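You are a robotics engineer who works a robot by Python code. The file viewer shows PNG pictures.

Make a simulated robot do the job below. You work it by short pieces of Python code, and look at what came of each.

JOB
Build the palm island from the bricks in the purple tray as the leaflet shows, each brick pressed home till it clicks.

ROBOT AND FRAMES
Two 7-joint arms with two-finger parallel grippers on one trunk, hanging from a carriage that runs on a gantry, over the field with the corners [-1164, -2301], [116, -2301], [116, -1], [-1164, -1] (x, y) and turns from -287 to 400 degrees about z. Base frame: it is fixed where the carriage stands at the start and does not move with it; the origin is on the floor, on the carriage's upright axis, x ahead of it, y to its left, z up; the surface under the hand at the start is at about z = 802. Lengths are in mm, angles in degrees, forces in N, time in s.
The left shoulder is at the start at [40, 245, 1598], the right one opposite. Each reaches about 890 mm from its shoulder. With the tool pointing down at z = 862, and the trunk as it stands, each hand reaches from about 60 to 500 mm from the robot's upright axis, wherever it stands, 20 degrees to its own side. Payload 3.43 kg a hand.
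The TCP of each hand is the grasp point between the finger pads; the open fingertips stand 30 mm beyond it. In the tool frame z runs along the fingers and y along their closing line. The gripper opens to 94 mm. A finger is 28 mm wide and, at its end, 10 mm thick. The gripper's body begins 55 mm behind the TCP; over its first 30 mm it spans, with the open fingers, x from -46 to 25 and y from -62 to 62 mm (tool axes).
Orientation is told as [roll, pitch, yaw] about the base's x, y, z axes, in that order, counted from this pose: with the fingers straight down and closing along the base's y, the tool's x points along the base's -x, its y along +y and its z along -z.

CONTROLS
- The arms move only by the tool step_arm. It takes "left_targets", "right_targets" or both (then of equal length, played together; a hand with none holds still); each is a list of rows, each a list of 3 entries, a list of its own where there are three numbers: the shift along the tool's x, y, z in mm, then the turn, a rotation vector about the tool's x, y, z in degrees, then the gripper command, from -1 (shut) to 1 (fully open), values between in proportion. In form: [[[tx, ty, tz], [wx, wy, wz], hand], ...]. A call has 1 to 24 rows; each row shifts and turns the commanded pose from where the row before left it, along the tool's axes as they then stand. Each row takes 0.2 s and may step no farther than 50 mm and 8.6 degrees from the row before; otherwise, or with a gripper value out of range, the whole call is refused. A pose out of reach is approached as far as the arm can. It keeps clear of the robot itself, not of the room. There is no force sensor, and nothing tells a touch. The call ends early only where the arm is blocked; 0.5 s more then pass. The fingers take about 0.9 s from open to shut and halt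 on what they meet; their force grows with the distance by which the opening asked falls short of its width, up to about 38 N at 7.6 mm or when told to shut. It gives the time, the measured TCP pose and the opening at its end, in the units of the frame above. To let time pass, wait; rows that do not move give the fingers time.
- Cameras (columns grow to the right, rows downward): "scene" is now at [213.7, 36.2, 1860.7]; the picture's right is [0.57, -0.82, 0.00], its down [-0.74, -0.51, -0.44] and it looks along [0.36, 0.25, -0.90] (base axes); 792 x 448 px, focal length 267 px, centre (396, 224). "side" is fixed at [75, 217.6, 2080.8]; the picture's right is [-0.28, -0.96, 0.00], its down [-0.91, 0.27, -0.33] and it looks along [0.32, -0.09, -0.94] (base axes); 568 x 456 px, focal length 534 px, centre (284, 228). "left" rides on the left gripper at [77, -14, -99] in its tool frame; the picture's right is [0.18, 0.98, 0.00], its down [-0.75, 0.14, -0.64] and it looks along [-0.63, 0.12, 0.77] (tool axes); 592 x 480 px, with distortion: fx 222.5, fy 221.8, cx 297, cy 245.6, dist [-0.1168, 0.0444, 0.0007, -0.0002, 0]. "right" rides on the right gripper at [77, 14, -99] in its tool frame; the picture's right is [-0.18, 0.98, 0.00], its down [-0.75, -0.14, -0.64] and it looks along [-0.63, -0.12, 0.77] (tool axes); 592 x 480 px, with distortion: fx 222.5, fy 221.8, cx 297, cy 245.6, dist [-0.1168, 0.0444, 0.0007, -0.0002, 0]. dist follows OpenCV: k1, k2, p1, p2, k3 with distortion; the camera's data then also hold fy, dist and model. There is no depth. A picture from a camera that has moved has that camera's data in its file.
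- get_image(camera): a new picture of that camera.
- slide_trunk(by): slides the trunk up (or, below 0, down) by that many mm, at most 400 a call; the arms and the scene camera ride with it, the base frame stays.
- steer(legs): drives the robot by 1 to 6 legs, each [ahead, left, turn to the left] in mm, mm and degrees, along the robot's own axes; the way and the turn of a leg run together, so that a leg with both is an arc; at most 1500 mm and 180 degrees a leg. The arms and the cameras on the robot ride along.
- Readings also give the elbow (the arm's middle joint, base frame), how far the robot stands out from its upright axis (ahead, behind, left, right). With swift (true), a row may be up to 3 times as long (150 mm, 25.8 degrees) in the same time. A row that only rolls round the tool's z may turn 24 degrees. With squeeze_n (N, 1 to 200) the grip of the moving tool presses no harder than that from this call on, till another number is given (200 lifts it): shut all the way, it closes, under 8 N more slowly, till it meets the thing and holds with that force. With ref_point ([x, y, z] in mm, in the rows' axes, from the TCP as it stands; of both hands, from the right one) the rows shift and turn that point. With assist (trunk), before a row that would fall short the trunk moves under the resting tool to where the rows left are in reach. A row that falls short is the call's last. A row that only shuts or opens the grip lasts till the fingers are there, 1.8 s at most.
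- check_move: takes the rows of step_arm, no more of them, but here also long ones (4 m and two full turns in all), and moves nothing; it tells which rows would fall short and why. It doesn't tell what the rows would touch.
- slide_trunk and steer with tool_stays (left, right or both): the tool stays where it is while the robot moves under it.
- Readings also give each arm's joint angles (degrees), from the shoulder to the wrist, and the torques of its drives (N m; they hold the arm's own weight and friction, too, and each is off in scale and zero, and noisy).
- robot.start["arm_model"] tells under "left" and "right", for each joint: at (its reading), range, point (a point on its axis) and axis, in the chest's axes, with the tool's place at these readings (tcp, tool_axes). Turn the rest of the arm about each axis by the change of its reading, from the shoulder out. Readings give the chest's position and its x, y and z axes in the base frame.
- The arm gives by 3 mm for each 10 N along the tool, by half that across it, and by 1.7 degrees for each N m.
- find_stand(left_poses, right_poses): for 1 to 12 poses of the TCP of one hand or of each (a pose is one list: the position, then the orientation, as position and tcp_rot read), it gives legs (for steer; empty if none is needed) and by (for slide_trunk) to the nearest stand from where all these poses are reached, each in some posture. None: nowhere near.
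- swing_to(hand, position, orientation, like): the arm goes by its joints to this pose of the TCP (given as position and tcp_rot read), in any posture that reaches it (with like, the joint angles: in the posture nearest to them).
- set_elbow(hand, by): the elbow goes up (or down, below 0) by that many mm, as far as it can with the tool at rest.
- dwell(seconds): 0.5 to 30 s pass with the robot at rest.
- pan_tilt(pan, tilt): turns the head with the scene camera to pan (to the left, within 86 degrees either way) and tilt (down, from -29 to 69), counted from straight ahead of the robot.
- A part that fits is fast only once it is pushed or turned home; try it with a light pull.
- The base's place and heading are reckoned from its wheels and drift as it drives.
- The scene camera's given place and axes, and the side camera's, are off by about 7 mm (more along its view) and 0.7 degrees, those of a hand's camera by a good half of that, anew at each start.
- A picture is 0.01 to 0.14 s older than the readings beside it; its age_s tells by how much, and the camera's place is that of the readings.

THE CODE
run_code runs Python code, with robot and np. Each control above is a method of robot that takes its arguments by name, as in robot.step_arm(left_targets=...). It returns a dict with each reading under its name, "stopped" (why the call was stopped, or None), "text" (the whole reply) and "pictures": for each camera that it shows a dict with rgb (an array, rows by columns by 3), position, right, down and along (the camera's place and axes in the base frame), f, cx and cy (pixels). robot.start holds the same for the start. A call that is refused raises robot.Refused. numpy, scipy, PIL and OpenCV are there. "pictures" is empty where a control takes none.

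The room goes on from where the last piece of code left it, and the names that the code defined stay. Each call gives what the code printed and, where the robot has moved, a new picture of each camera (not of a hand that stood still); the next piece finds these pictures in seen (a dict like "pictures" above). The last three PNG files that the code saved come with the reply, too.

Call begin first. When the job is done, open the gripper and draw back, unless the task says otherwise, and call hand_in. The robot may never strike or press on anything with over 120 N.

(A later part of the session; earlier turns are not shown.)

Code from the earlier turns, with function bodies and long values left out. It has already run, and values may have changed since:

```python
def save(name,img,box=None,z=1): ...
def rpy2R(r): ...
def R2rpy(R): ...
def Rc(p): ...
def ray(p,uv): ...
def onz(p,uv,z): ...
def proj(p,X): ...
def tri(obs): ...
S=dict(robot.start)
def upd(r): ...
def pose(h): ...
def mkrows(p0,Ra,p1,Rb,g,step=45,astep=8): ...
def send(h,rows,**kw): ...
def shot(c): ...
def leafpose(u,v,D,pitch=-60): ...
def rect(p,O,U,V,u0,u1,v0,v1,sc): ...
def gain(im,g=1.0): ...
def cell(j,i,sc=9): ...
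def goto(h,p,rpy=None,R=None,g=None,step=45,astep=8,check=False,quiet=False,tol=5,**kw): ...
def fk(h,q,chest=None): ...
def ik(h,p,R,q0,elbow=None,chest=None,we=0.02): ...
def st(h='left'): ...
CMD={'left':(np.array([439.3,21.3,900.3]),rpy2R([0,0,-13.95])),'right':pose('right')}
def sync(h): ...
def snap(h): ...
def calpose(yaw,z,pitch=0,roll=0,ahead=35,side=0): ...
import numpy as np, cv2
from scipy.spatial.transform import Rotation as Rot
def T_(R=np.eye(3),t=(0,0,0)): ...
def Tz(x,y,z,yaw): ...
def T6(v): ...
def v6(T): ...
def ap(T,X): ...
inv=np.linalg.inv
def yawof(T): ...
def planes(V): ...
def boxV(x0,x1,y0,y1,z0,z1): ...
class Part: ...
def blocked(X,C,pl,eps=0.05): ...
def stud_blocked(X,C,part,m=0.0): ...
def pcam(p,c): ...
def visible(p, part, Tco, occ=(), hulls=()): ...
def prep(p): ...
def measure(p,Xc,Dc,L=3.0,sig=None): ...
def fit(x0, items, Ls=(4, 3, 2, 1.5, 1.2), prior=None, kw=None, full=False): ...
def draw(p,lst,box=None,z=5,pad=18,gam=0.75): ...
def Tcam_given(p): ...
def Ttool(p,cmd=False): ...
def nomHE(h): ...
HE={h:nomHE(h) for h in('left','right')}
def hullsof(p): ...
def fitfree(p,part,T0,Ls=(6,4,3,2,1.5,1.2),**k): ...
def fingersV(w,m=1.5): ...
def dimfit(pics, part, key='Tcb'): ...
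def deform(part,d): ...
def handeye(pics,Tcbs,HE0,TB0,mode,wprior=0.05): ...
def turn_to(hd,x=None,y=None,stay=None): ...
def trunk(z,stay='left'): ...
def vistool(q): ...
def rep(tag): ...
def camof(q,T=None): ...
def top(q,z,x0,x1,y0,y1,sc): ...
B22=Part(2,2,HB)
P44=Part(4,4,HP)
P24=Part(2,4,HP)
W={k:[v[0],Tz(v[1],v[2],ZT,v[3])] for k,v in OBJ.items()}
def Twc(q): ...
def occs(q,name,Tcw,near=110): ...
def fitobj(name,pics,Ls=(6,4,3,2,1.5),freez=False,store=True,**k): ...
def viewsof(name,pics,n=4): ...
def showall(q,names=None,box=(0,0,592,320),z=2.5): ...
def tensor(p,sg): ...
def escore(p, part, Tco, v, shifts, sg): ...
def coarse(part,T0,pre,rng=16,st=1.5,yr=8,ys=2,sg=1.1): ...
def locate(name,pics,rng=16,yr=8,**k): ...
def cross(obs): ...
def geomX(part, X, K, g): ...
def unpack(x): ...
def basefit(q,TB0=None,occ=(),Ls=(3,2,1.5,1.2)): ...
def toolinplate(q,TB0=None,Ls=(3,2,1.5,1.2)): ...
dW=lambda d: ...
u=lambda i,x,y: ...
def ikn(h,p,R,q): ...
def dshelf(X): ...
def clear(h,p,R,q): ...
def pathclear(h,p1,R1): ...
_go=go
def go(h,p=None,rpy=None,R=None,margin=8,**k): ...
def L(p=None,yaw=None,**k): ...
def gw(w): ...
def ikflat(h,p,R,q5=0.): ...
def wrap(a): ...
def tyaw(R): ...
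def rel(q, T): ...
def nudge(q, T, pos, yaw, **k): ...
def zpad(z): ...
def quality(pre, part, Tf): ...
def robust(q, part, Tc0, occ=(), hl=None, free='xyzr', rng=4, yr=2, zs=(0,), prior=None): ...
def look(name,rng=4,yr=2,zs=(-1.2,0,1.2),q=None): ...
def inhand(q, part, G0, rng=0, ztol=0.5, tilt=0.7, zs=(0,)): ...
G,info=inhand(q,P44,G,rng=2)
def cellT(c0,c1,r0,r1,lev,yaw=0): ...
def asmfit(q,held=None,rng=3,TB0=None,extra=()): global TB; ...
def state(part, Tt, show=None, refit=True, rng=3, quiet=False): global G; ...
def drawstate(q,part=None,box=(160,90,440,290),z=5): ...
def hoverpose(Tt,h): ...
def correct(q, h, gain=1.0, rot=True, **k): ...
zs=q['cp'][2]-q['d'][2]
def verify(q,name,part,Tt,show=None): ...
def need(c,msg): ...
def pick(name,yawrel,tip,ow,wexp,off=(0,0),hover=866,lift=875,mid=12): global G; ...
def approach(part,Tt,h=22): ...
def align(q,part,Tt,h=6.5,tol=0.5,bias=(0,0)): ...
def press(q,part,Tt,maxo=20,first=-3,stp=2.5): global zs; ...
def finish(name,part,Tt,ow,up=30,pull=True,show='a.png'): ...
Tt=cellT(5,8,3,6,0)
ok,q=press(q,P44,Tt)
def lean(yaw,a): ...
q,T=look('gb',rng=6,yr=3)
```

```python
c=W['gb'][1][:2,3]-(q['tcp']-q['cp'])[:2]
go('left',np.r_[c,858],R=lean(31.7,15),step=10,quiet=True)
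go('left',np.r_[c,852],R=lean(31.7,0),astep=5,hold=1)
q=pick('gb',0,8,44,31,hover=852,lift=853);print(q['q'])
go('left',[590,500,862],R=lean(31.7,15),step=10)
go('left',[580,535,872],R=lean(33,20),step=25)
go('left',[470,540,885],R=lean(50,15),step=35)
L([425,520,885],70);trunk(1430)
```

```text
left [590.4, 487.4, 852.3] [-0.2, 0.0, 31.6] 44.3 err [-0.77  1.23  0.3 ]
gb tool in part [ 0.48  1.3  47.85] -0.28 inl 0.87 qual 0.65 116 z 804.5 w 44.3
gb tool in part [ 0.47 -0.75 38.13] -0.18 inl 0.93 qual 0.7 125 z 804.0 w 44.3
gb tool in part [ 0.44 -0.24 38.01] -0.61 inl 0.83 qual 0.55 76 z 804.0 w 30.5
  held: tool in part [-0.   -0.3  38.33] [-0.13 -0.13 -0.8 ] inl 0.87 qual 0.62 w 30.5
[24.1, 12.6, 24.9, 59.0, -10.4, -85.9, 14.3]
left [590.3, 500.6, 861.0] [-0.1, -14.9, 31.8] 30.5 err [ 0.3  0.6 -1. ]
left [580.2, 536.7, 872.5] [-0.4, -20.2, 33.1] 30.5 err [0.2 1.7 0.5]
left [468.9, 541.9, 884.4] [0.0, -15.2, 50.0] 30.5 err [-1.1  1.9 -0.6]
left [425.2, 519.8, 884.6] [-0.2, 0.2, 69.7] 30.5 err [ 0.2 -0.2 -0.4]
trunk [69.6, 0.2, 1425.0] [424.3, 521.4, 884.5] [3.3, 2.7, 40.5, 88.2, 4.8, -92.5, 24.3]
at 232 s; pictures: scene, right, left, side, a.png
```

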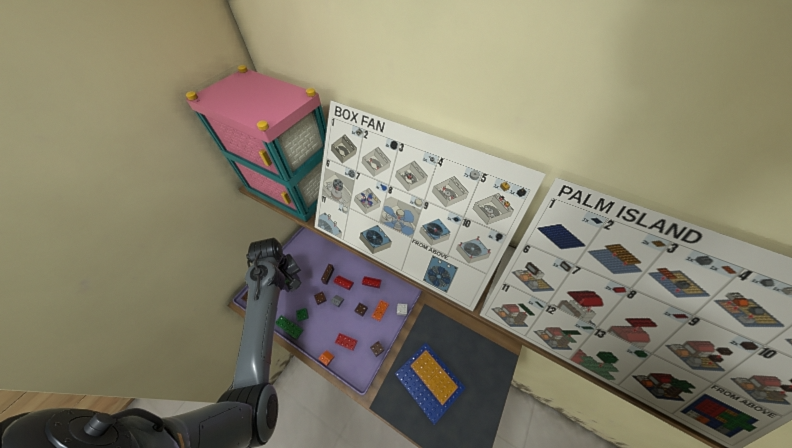

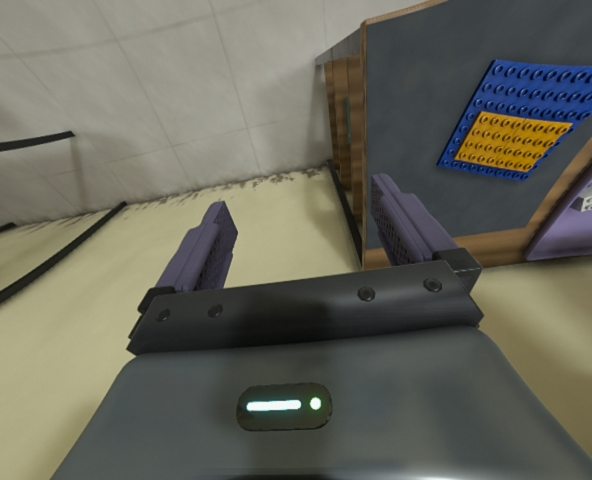

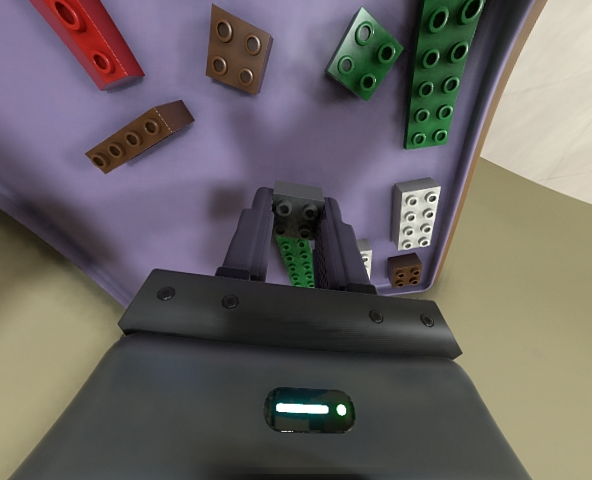

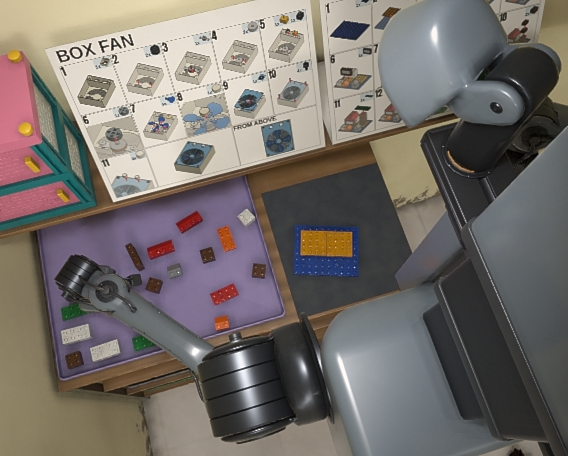

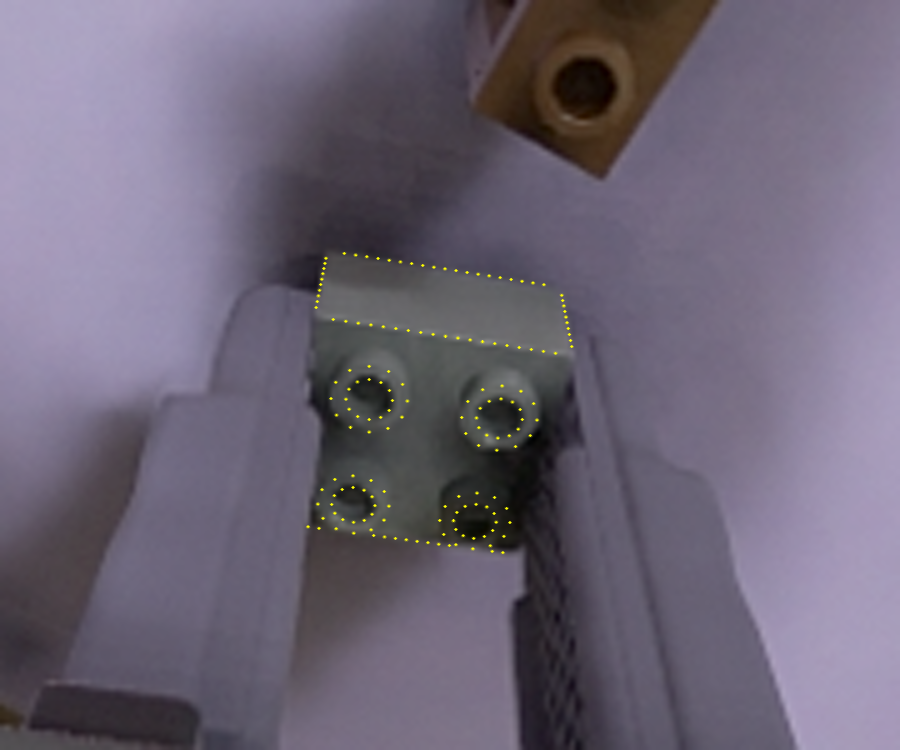

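```python
def gprior(Gref,ztol):
    yn=np.round(tyaw(inv(Gref)[:3,:3])/90)*90
    def pr(Tc):
        Gn=HE['left']@Tc;E=inv(Gn);e=R2rpy(Rot.from_euler('z',-yn,degrees=True).as_matrix()@E[:3,:3])
        return np.array([(E[2,3]-inv(Gref)[2,3])/ztol,e[0]/0.35,e[1]/0.5,(e[2]+0.3)/0.4,(Gn[1,3]-0.35)/0.25])*0.7
    return pr
def state(part,Tt,show=None,refit=True,rng=3,quiet=False):
    global G
    q=snap('left')
    if refit:
        Tc,ih=robust(q,part,inv(HE['left'])@G,free='xyzabr',rng=0,prior=gprior(G,0.4))
        if ih['inl']<0.75 or ih['qual']<0.45:
            T2,i2=robust(q,part,inv(HE['left'])@G,free='xyzabr',rng=1.6,yr=0,zs=(0,1.5,3,4.5),prior=gprior(G,3))
            if i2['qual']>ih['qual']+0.04: Tc,ih=T2,i2
        G=HE['left']@Tc
    else: ih={'inl':None}
    Tcb,info=asmfit(q,(part,G),rng=rng)
    E=inv(Tcb)@inv(HE['left'])@G;d=E[:3,3]-Tt[:3,3];rv=Rot.from_matrix(E[:3,:3]@Tt[:3,:3].T).as_rotvec(degrees=True)
    q['d']=d;q['rv']=rv;q['ok']=info['inl']>0.75 and (not refit or ih['inl']>0.65);q['E']=E;q['G']=G.copy()
    if not quiet: print('err',d,'rot',rv,'| inl',info['inl'],info['n'],ih['inl'],'| grip',inv(G)[:3,3],'| cmd z %.1f'%q['cp'][2],'base',q['Tw'][:2,3],'%.2f'%yawof(q['Tw']),'tq',S['left_joint torques'][:4:3])
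    if show: save(show,drawstate(q,part))
    return q
Tt=cellT(7,8,0,1,0,90)
L([410,200,890],72,quiet=True)
q=approach(B22,Tt);q=align(q,B22,Tt);save('b.png',drawstate(q,B22));print(q['q'])
```

```text
err [ 3.26 -0.2  21.6 ] rot [-0.07  0.12 -0.28] | inl 0.96 758 0.88 | grip [-0.08 -0.25 38.45] | cmd z 869.0 base [412.23   1.35] -18.20 tq [5.6, 9.63]
err [ 0.99 -0.04  9.42] rot [ 0.16  0.14 -0.27] | inl 0.96 691 0.87 | grip [ 0.02 -0.27 38.46] | cmd z 856.9 base [411.63   2.29] -18.20 tq [5.36, 9.07]
err [0.95 0.18 6.27] rot [ 0.3   0.16 -0.28] | inl 0.95 676 0.88 | grip [ 0.14 -0.24 38.42] | cmd z 854.0 base [412.63   2.93] -18.20 tq [5.82, 9.58]
err [ 0.23 -0.6   6.22] rot [ 0.34  0.15 -0.31] | inl 0.96 668 0.87 | grip [ 0.17 -0.22 38.37] | cmd z 854.2 base [411.84   2.81] -18.19 tq [5.66, 9.18]
err [ 0.16 -0.66  7.22] rot [0.36 0.11 0.2 ] | inl 0.96 682 0.9 | grip [ 0.23 -0.24 38.3 ] | cmd z 854.5 base [411.66   3.43] -18.08 tq [6.09, 9.11]
err [-0.41  0.03  6.31] rot [0.38 0.14 0.2 ] | inl 0.95 695 0.87 | grip [ 0.27 -0.24 38.24] | cmd z 853.8 base [412.39   2.93] -18.11 tq [5.65, 9.49]
[-2.8, 2.1, -52.8, 91.0, 25.0, -87.5, 99.7]
at 240 s; pictures: scene, left, side, b.png
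```

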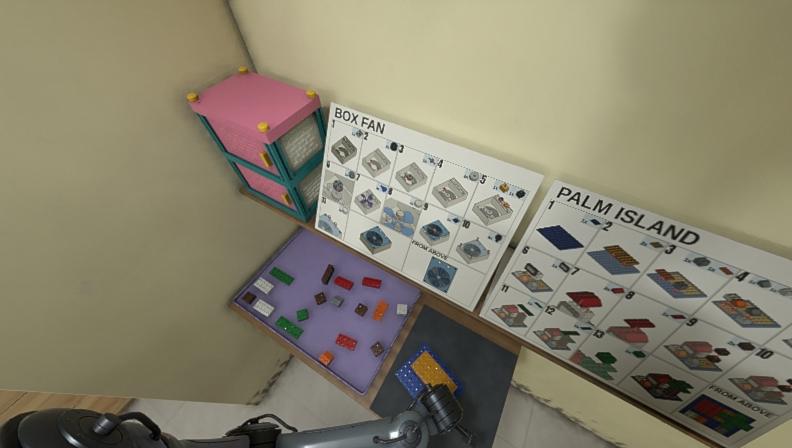

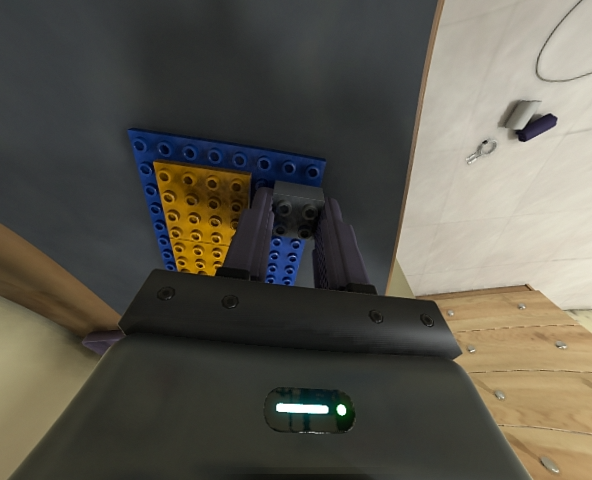

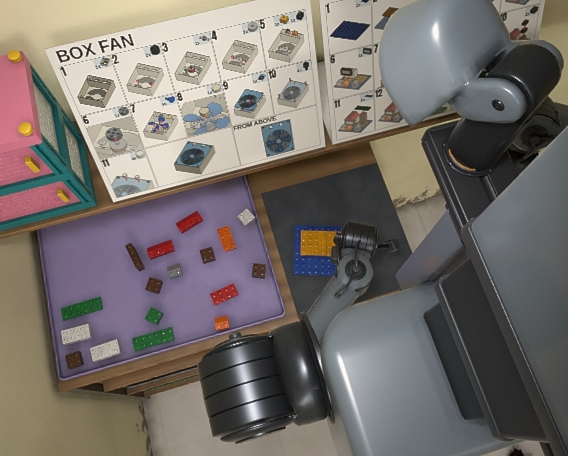

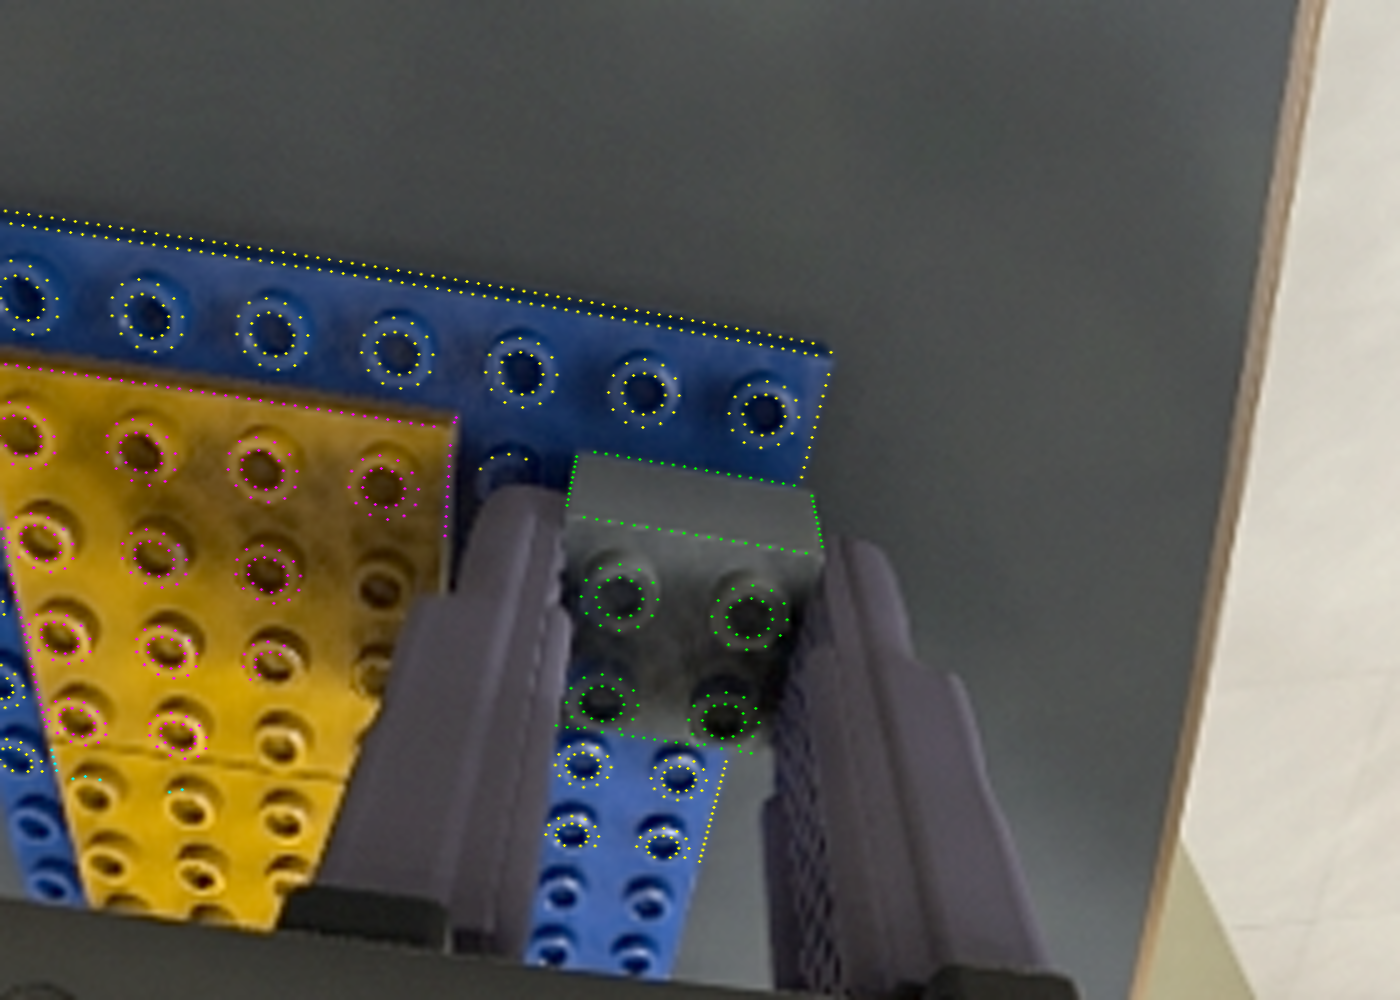

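```python
ok,q=press(q,B22,Tt,maxo=15,first=0,stp=2)
if ok: q=finish('gb',B22,Tt,40,up=35)
```

```text
err [ 0.1  -0.02  3.43] rot [0.23 0.15 0.24] | inl 0.96 663 0.92 | grip [ 0.29 -0.22 38.23] | cmd z 849.5 base [413.05   2.74] -18.25 tq [5.14, 8.38]
  0.0 err [ 0.1  -0.06  3.03] rot [0.28 0.18 0.3 ] | inl 0.95 665 0.9 | grip [ 0.34 -0.26 38.21] | cmd z 847.5 base [412.98   2.67] -18.25 tq [4.95, 7.03]
 -2.0 err [ 0.09 -0.09  1.05] rot [0.24 0.21 0.27] | inl 0.96 644 0.87 | grip [ 0.35 -0.28 38.2 ] | cmd z 845.5 base [412.08   3.06] -18.25 tq [4.72, 6.7]
more  err [ 0.07 -0.12  0.18] rot [0.2  0.17 0.27] | inl 0.95 634 0.88 | grip [ 0.36 -0.31 38.18] | cmd z 843.0 base [412.38   2.68] -18.25 tq [4.32, 5.9]
eased err [ 0.09 -0.13  0.2 ] rot [0.18 0.17 0.28] | inl 0.96 629 0.9 | grip [ 0.36 -0.27 38.16] | cmd z 846.9 base [412.28   2.68] -18.25 tq [5.16, 8.12]
CLICK
pull  err [ 0.11 -0.12  0.26] rot [0.23 0.16 0.24] | inl 0.94 668 0.9 | grip [ 0.36 -0.23 38.15] | cmd z 849.9 base [411.22   4.53] -18.12 tq [6.06, 9.48]
   base z 806.9
verify gb err [ 0.2  -0.44  0.8 ] [-0.18  0.1   0.06] inl 0.95 0.97 0.83
at 248 s; pictures: scene, left, side, a.png
```

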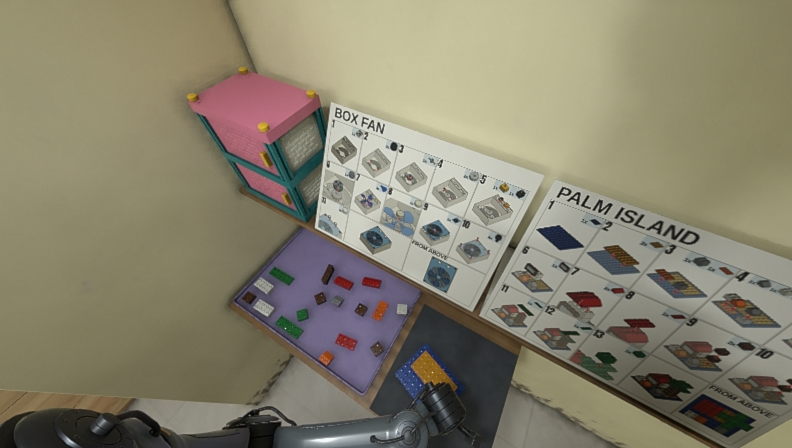

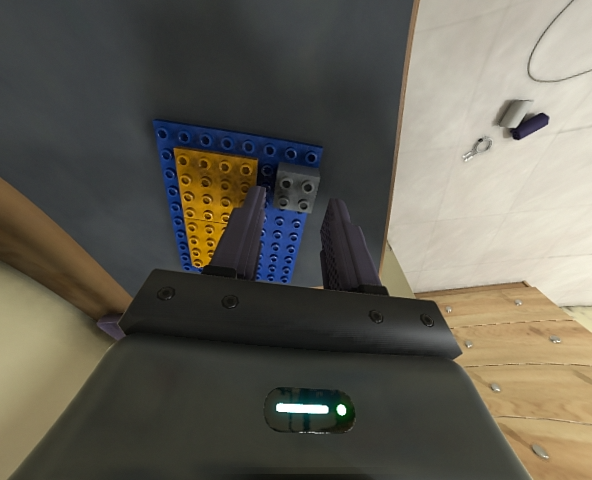

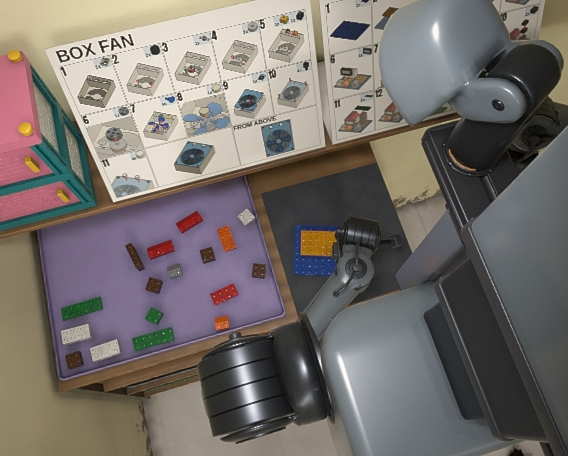

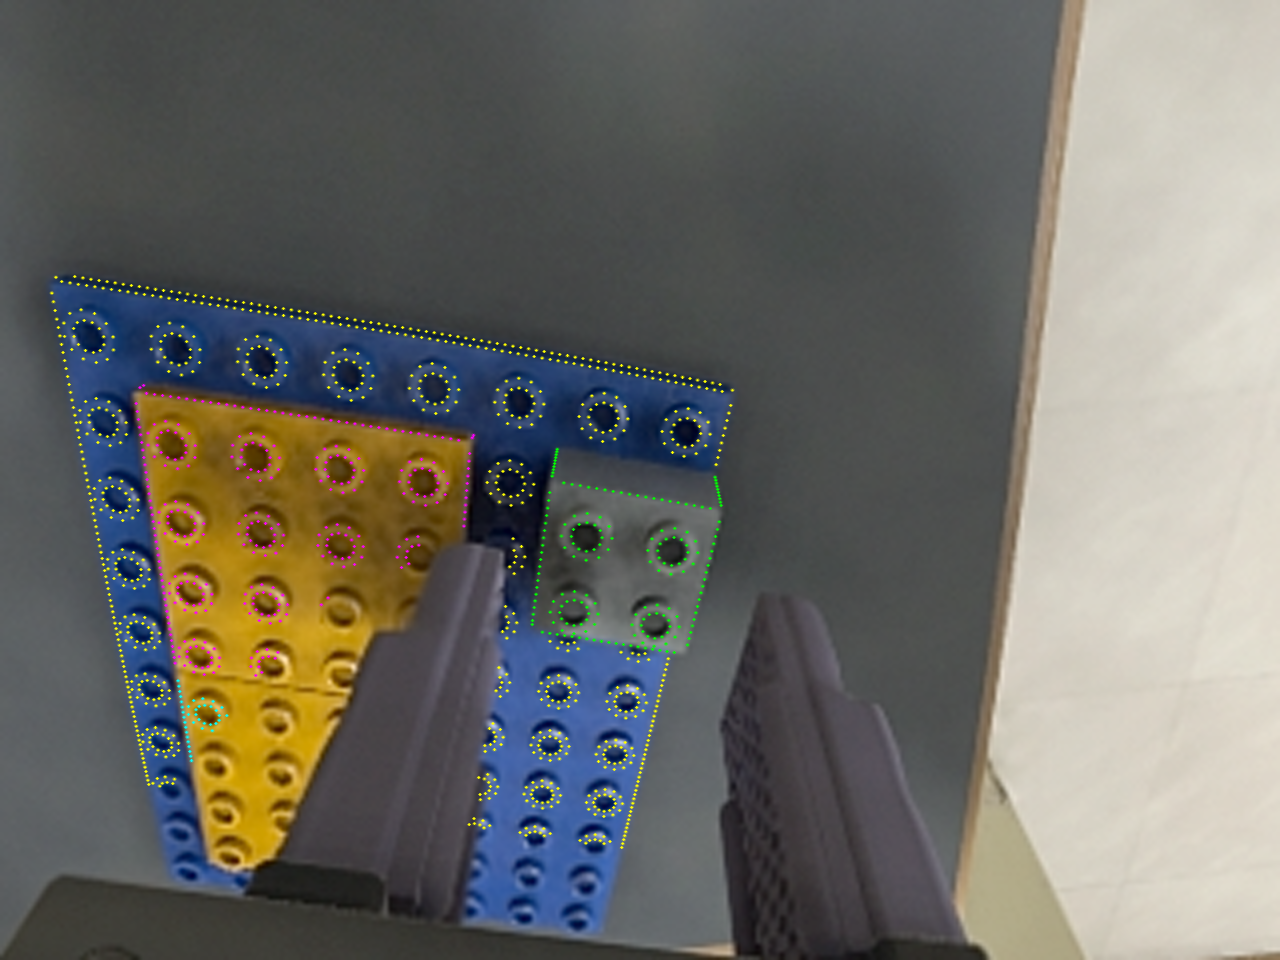

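```python
def press(q,part,Tt,maxo=20,first=0,stp=2.5,least=8):
    global zs
    zs=q['cp'][2]-q['d'][2];xy=CMD['left'][0][:2];g0=inv(G)[2,3]
    L(np.r_[xy,zs+2],hold=2,quiet=True,step=2);q=state(part,Tt,rng=1.5)
    need(np.abs(q['d'][:2]).max()<0.9 and q['d'][2]<4.4,'not on the studs');rest=q['d'][2];click=False
    for h in np.arange(first,-maxo-.1,-stp):
        L(np.r_[xy,zs+h],hold=2,quiet=True,tol=maxo+8,step=2.5);print('%5.1f'%h,end=' ');q=state(part,Tt,rng=1.5)
        need(np.abs(q['rv'][:2]).max()<3,'tilting')
        if q['d'][2]<1.0: click=True;break
    if click:
        h=min(h-3,-least);L(np.r_[xy,zs+h],hold=3,quiet=True,tol=maxo+10,step=2.5);print('%5.1f'%h,end=' ');q=state(part,Tt,rng=1.5)
    zs=zs+q['d'][2]*click-(g0-inv(G)[2,3])
    L(np.r_[xy,zs-0.5],hold=2,quiet=True,step=5,tol=8);print('eased',end=' ');q=state(part,Tt,rng=1.5)
    print('CLICK' if click else 'NO CLICK');return click,q
L([400,100,885],45,quiet=True);L([430,225,874],10,g=gw(38),quiet=True)
q=pick('op',-90,7.2,38,24.4);print(q['q'])
Tt=cellT(1,4,0,1,0,180)
L([430,200,880],30,quiet=True,step=35);L([410,110,880],72,quiet=True,step=35)
q=approach(P24,Tt);q=align(q,P24,Tt);save('b.png',drawstate(q,P24));print(q['q'])
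```

```text
op tool in part [-1.38 -1.   61.94] -90.03 inl 0.93 qual 0.77 226 z 803.5 w 38.4
op tool in part [ 0.31 -0.6  44.69] -90.02 inl 0.93 qual 0.76 218 z 804.3 w 38.4
op tool in part [ 0.13 -0.12 36.33] -90.04 inl 0.93 qual 0.76 217 z 804.5 w 38.4
op tool in part [ 0.12  0.04 37.37] -90.04 inl 0.91 qual 0.75 221 z 804.6 w 38.4
op tool in part [-0.27  0.28 37.71] -90.14 inl 0.88 qual 0.66 143 z 804.3 w 24.6
  held: tool in part [-0.28  0.17 37.76] [ -0.     0.32 -90.15] inl 0.9 qual 0.66 w 24.6
[1.9, -0.3, 1.3, 88.9, -13.7, -91.0, 16.4]
err [ 3.22 -0.29 23.06] rot [ 0.39 -0.16  0.42] | inl 0.89 1235 0.92 | grip [-0.34 -0.06 37.34] | cmd z 868.5 base [411.42   2.61] -18.10 tq [5.49, 9.59]
err [ 0.66 -0.1   9.6 ] rot [ 0.22 -0.2  -0.15] | inl 0.89 1125 0.92 | grip [-0.31 -0.05 37.18] | cmd z 854.9 base [412.37   3.22] -18.24 tq [5.7, 9.55]
err [-0.12 -0.79  6.23] rot [ 0.26 -0.14 -0.13] | inl 0.88 1130 0.92 | grip [-0.3  -0.1  37.06] | cmd z 851.8 base [412.41   2.67] -18.27 tq [5.46, 9.56]
time: 264.2
left_position: [379.0, 46.6, 851.5]
left_tcp_rot: [-0.2, -0.2, 71.4]
left_gripper_width: 24.6
left_joint angles: [-7.2, 4.9, -41.3, 96.0, 27.2, -87.1, 85.8]
left_joint torques: [6.06, -3.8, -0.33, 9.17, 0.11, -0.07, 0.03]
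left_elbow: [92.1, 251.6, 1086.9]
right_position: [370.6, -299.8, 1034.9]
right_tcp_rot: [0.2, 0.3, 0.1]
right_gripper_width: 94.0
right_joint angles: [51.1, 67.5, -73.3, 129.7, -83.6, -23.1, 148.7]
right_joint torques: [10.68, 5.53, 7.69, 2.75, 0.04, 0.01, -0.14]
right_elbow: [237.2, -549.5, 1338.6]
left joints allow a turn about the tool's z of: [360.0, -130.0]
trunk travel left (down, up): [-582.0, 199.0]
robot x, y, heading: [70.9, 0.4, 0.1]
stands out: [393.0, 94.0, 323.0, 620.0]
chest position: [69.9, -1.2, 1428.3]
chest axes: [[1.0, 0.0, 0.0], [0.0, 1.0, 0.0], [0.0, 0.0, 1.0]]
head pan, tilt: [29.9, 55.1]
Traceback (most recent call last):
  File "code52", line 11, in align
    correct(q,h,gain=0.55,rot=abs(q['rv'][2])>0.3 or np.abs(q['rv'][:2]).max()>0.8);q=state(part,Tt,rng=1.5);need(q['ok'],'poor fit');q['d']=q['d']-b
    ~~~~~~~^^^^^^^^^^^^^^^^^^^^^^^^^^^^^^^^^^^^^^^^^^^^^^^^^^^^^^^^^^^^^^^^^^^^^^^^
  File "code47", line 49, in correct
    return go('left',c+d+dR@(q['cp']-c),R=dR@q['cR'],quiet=True,**{'hold':2,**k})
  File "code39", line 28, in go
    return _go(h,p1,R=R1,**k)
  File "code18", line 18, in go
    print(r['text']); sync(h); raise RuntimeError('short of target')
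                               ^^^^^^^^^^^^^^^^^^^^^^^^^^^^^^^^^^^^^
RuntimeError: short of target
at 264 s; pictures: scene, left, side, a.png
```

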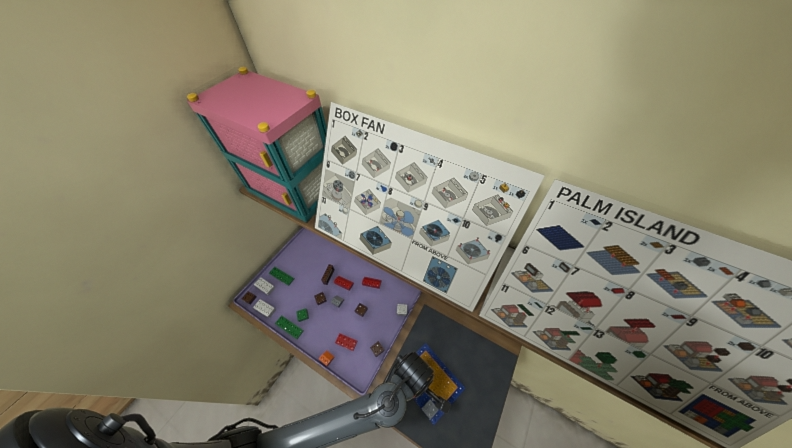

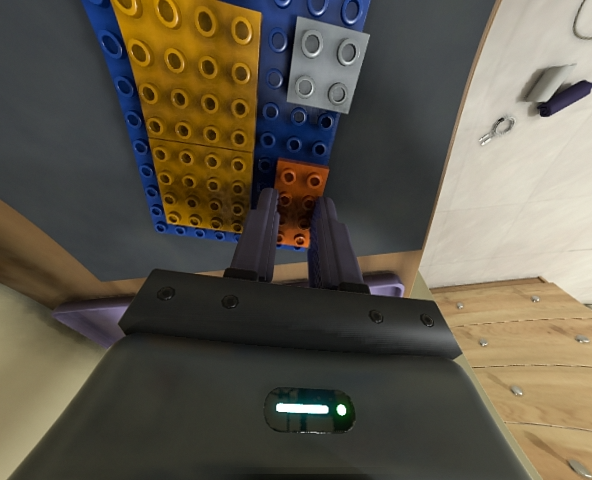

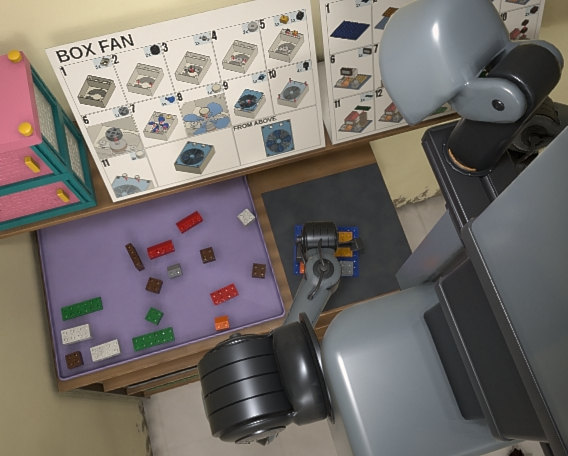

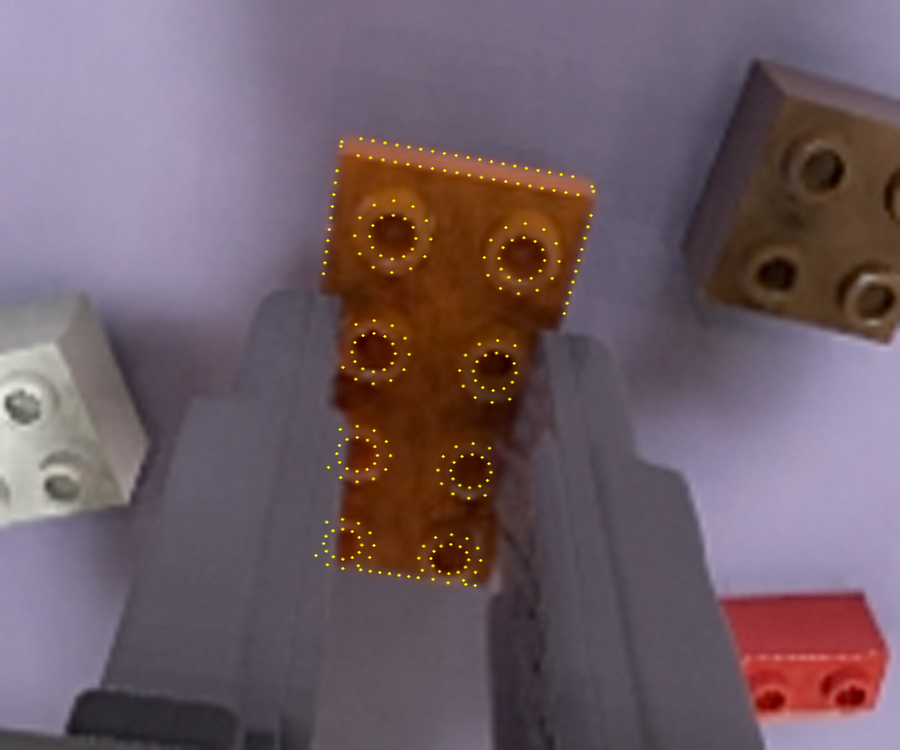

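```python
def go(h,p=None,rpy=None,R=None,margin=8,**k):
    p0=CMD[h][0].copy();p1=p0 if p is None else np.array(p,float);R1=R if R is not None else (CMD[h][1] if rpy is None else rpy2R(rpy))
    a,b,e,q=pathclear(h,p1,R1)
    if min(a,b)<margin or e>3: raise RuntimeError(f'not moved: shelf {a:.0f} wall {b:.0f} ik {e:.1f} q {q}')
    k.setdefault('tol',7)
    r=_go(h,p1,R=R1,**k)
    if np.linalg.norm((p1-p0)[:2])>25:
        pm,Rm=pose(h);CMD[h]=(p1+0.6*(pm-p1),R1@Rot.from_rotvec(0.3*Rot.from_matrix(R1.T@Rm).as_rotvec()).as_matrix())
    return r
q=state(P24,Tt);q=align(q,P24,Tt);save('b.png',drawstate(q,P24))
ok,q=press(q,P24,Tt,maxo=16)
if ok: q=finish('op',P24,Tt,36,up=35)
```

```text
err [ 0.58 -0.08  6.34] rot [ 0.26 -0.12 -0.12] | inl 0.88 1128 0.93 | grip [-0.3  -0.12 36.99] | cmd z 851.5 base [413.92   1.58] -18.26 tq [6.06, 9.17]
err [-0.15  0.43  9.73] rot [ 0.15 -0.15 -0.1 ] | inl 0.89 1123 0.93 | grip [-0.3  -0.11 36.96] | cmd z 854.7 base [412.14   1.43] -18.26 tq [6.18, 8.89]
err [ 0.54 -0.26  6.57] rot [ 0.23 -0.12 -0.12] | inl 0.89 1129 0.93 | grip [-0.29 -0.14 36.92] | cmd z 851.4 base [412.61   3.5 ] -18.26 tq [5.69, 9.44]
err [-0.21  0.44  6.56] rot [ 0.19 -0.15 -0.11] | inl 0.89 1114 0.91 | grip [-0.29 -0.14 36.92] | cmd z 851.4 base [411.59   3.17] -18.27 tq [6.19, 8.98]
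err [ 0.01 -0.12  3.6 ] rot [ 0.07 -0.12  0.03] | inl 0.88 1112 0.94 | grip [-0.31 -0.1  36.9 ] | cmd z 846.8 base [411.39   1.69] -18.32 tq [5.31, 7.99]
  0.0 err [ 0.02 -0.13  3.43] rot [ 0.07 -0.08  0.03] | inl 0.88 1108 0.93 | grip [-0.32 -0.1  36.91] | cmd z 844.8 base [411.3    1.62] -18.33 tq [4.64, 6.87]
 -2.5 err [ 0.03 -0.11  3.2 ] rot [ 0.07 -0.05  0.04] | inl 0.88 1111 0.92 | grip [-0.33 -0.09 36.93] | cmd z 842.3 base [411.4    1.62] -18.32 tq [4.48, 5.24]
 -5.0 err [ 0.07 -0.06  2.88] rot [0.12 0.09 0.  ] | inl 0.88 1109 0.95 | grip [-0.32 -0.09 36.92] | cmd z 839.8 base [411.89   3.15] -18.22 tq [3.37, 2.99]
 -7.5 err [0.04 0.03 0.01] rot [ 0.04  0.07 -0.01] | inl 0.88 1104 0.94 | grip [-0.35  0.05 36.92] | cmd z 837.3 base [411.19   2.62] -18.21 tq [3.45, 3.45]
-10.5 err [ 0.    0.17 -0.39] rot [ 0.1   0.02 -0.04] | inl 0.88 1105 0.93 | grip [-0.38  0.16 36.78] | cmd z 834.3 base [411.45   2.52] -18.30 tq [2.75, 1.32]
eased err [ 0.01  0.11 -0.29] rot [ 0.05  0.01 -0.03] | inl 0.88 1101 0.92 | grip [-0.34  0.14 36.66] | cmd z 843.8 base [411.22   2.45] -18.20 tq [6.0, 9.02]
CLICK
pull  err [ 0.01  0.06 -0.21] rot [ 0.05 -0.01 -0.  ] | inl 0.88 1102 0.91 | grip [-0.34  0.1  36.58] | cmd z 846.8 base [411.86   2.25] -18.30 tq [5.92, 9.25]
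   base z 805.2
verify op err [ 0.17 -0.49  1.  ] [-0.37 -0.17 -0.13] inl 0.9 0.99 0.84
at 276 s; pictures: scene, left, side, b.png, a.png
```

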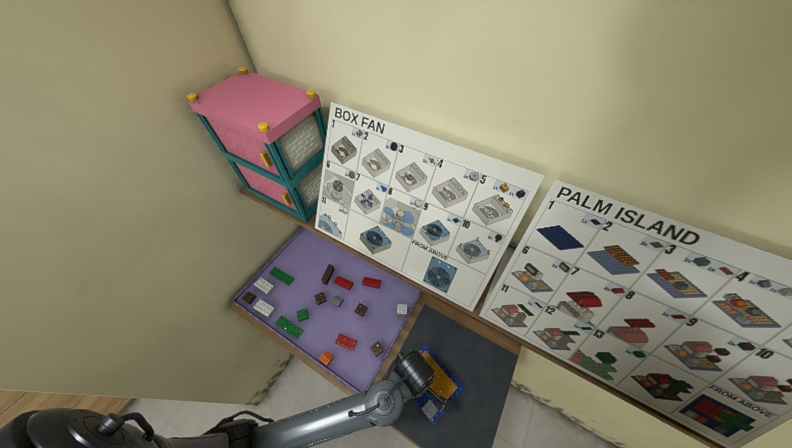

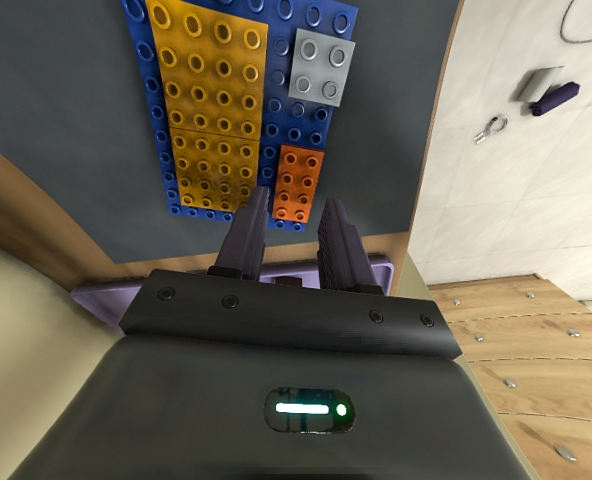

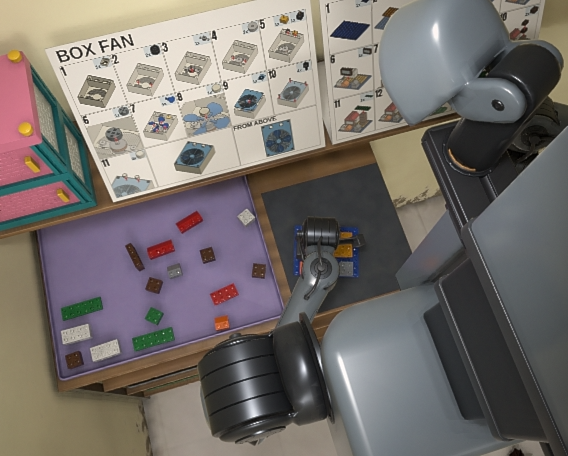

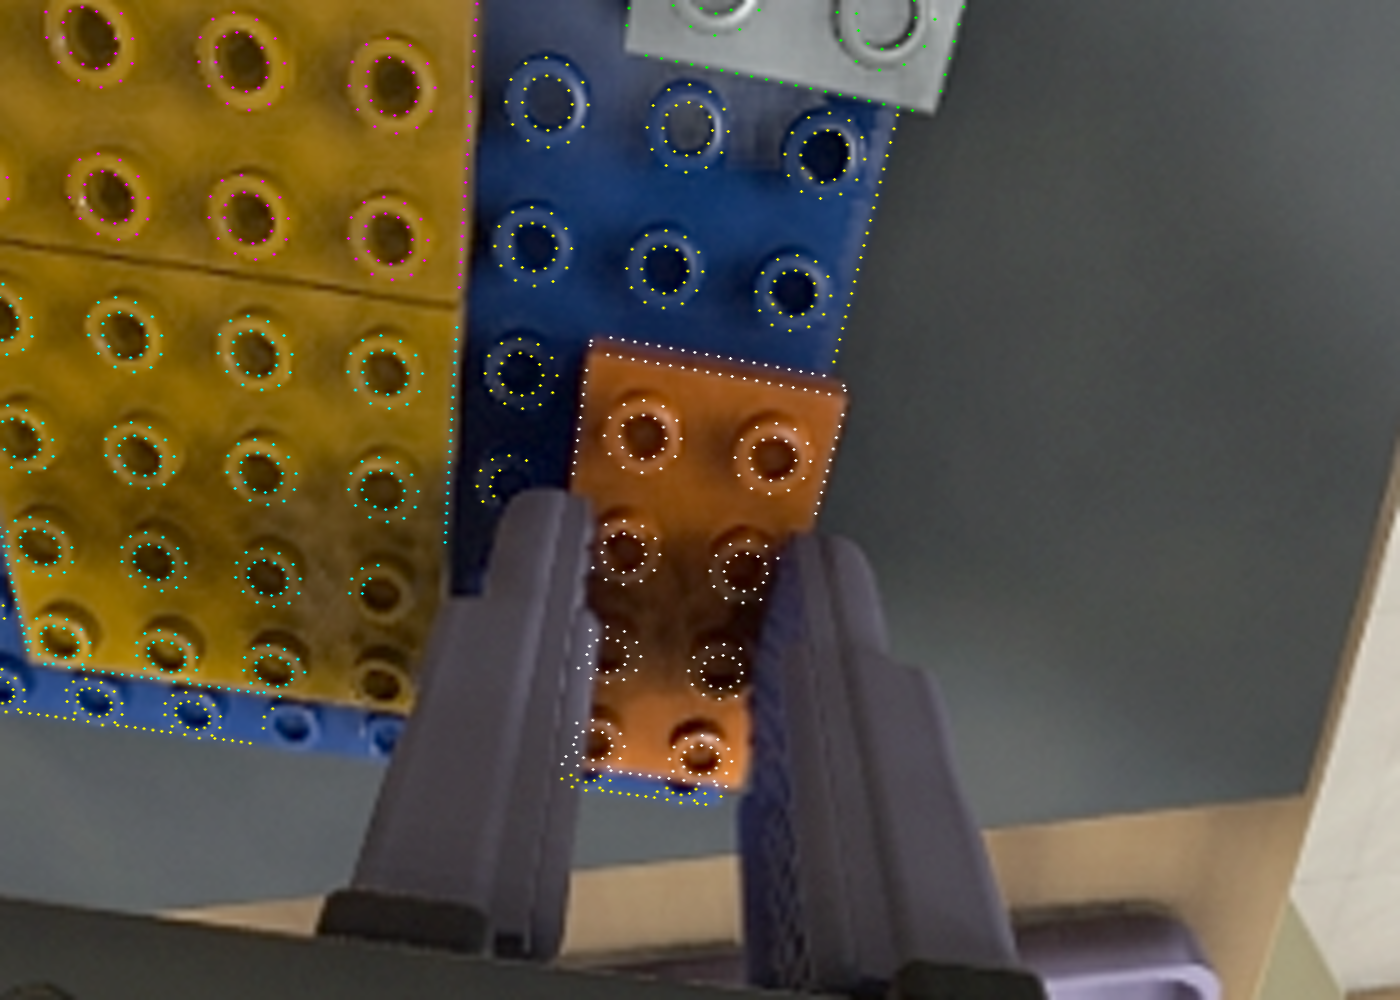

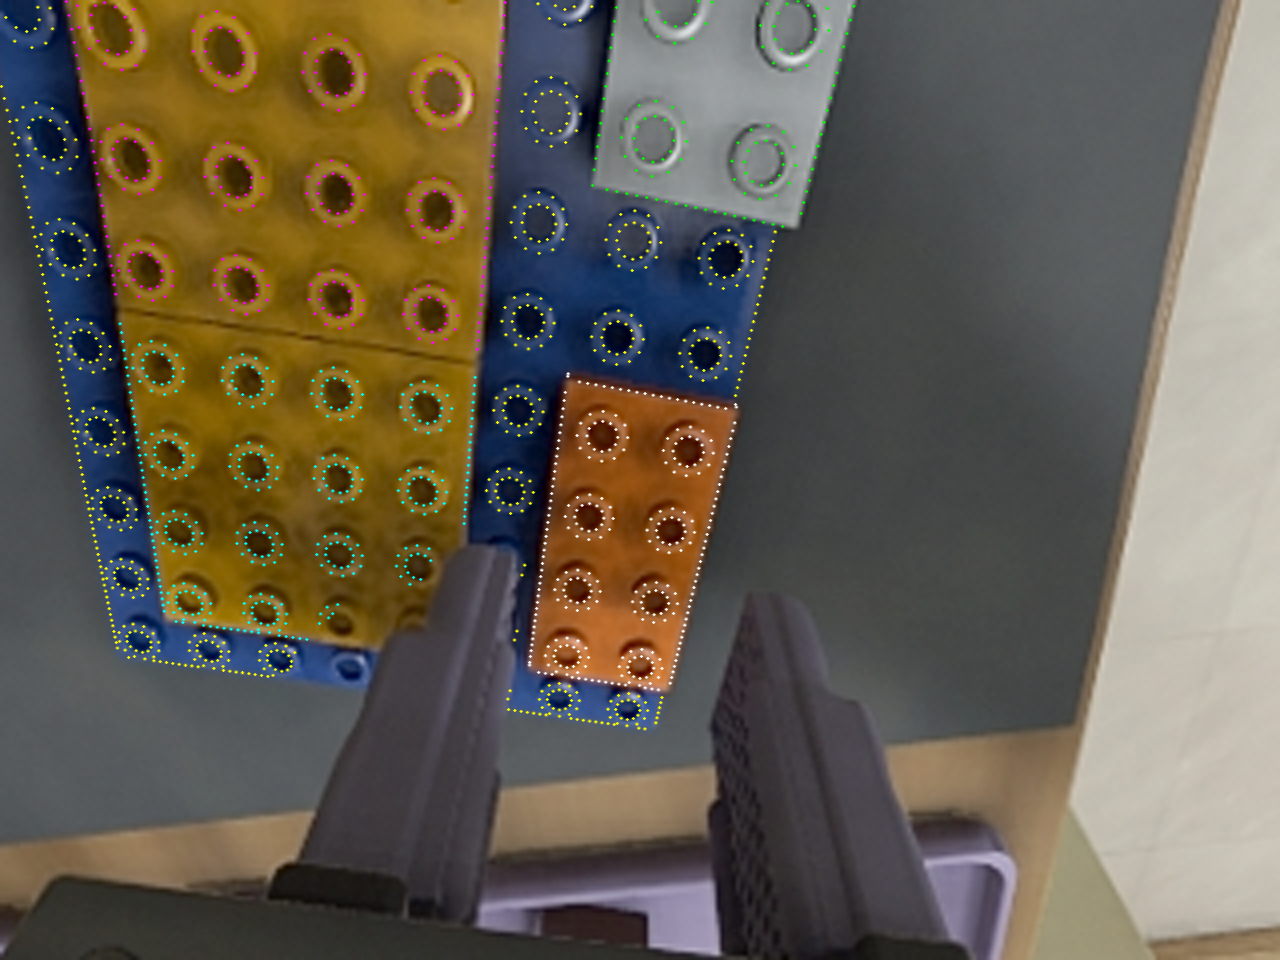

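```python
L([420,130,880],50,quiet=True);L([450,170,874],25,g=gw(38),quiet=True)
q=pick('w22',0,20.0,38,24.4,hover=868,lift=874);print(q['q'])
Tt=cellT(1,2,0,1,1,90)
L([440,170,876],40,quiet=True,step=35);L([410,130,900],72,quiet=True,step=35)
q=approach(B22,Tt);q=align(q,B22,Tt);save('b.png',drawstate(q,B22));print(q['q'])
```

```text
w22 tool in part [-0.43  0.55 63.22] -0.26 inl 0.88 qual 0.72 142 z 803.9 w 38.2
w22 tool in part [-0.22 -0.32 55.64] -0.31 inl 0.92 qual 0.73 141 z 804.1 w 38.2
w22 tool in part [-0.34 -0.14 50.4 ] -0.08 inl 0.95 qual 0.74 132 z 804.2 w 38.2
w22 tool in part [-0.42 -0.34 50.12] -0.44 inl 0.9 qual 0.69 88 z 804.3 w 24.5
  held: tool in part [-0.4 -0.3 50.1] [-0.03  0.37 -0.36] inl 0.92 qual 0.67 w 24.5
[8.9, -1.5, -8.8, 80.2, -2.6, -89.5, 36.9]
err [ 1.35  0.28 21.72] rot [-0.15  0.09 -0.04] | inl 0.9 1294 0.88 | grip [-0.67 -0.34 50.07] | cmd z 887.2 base [411.64   3.08] -18.10 tq [5.5, 8.97]
err [-0.5  -0.9   8.97] rot [-0.17  0.1  -0.08] | inl 0.88 1243 0.89 | grip [-0.65 -0.29 50.05] | cmd z 875.0 base [410.58   3.36] -18.19 tq [6.04, 9.53]
err [-0.1  -0.1   7.36] rot [-0.18  0.06 -0.08] | inl 0.87 1242 0.9 | grip [-0.64 -0.33 50.02] | cmd z 872.5 base [411.64   3.19] -18.10 tq [5.43, 9.31]
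[-7.6, 6.8, -39.8, 100.7, 25.7, -90.7, 86.1]
at 289 s; pictures: scene, left, side, a.png, b.png
```

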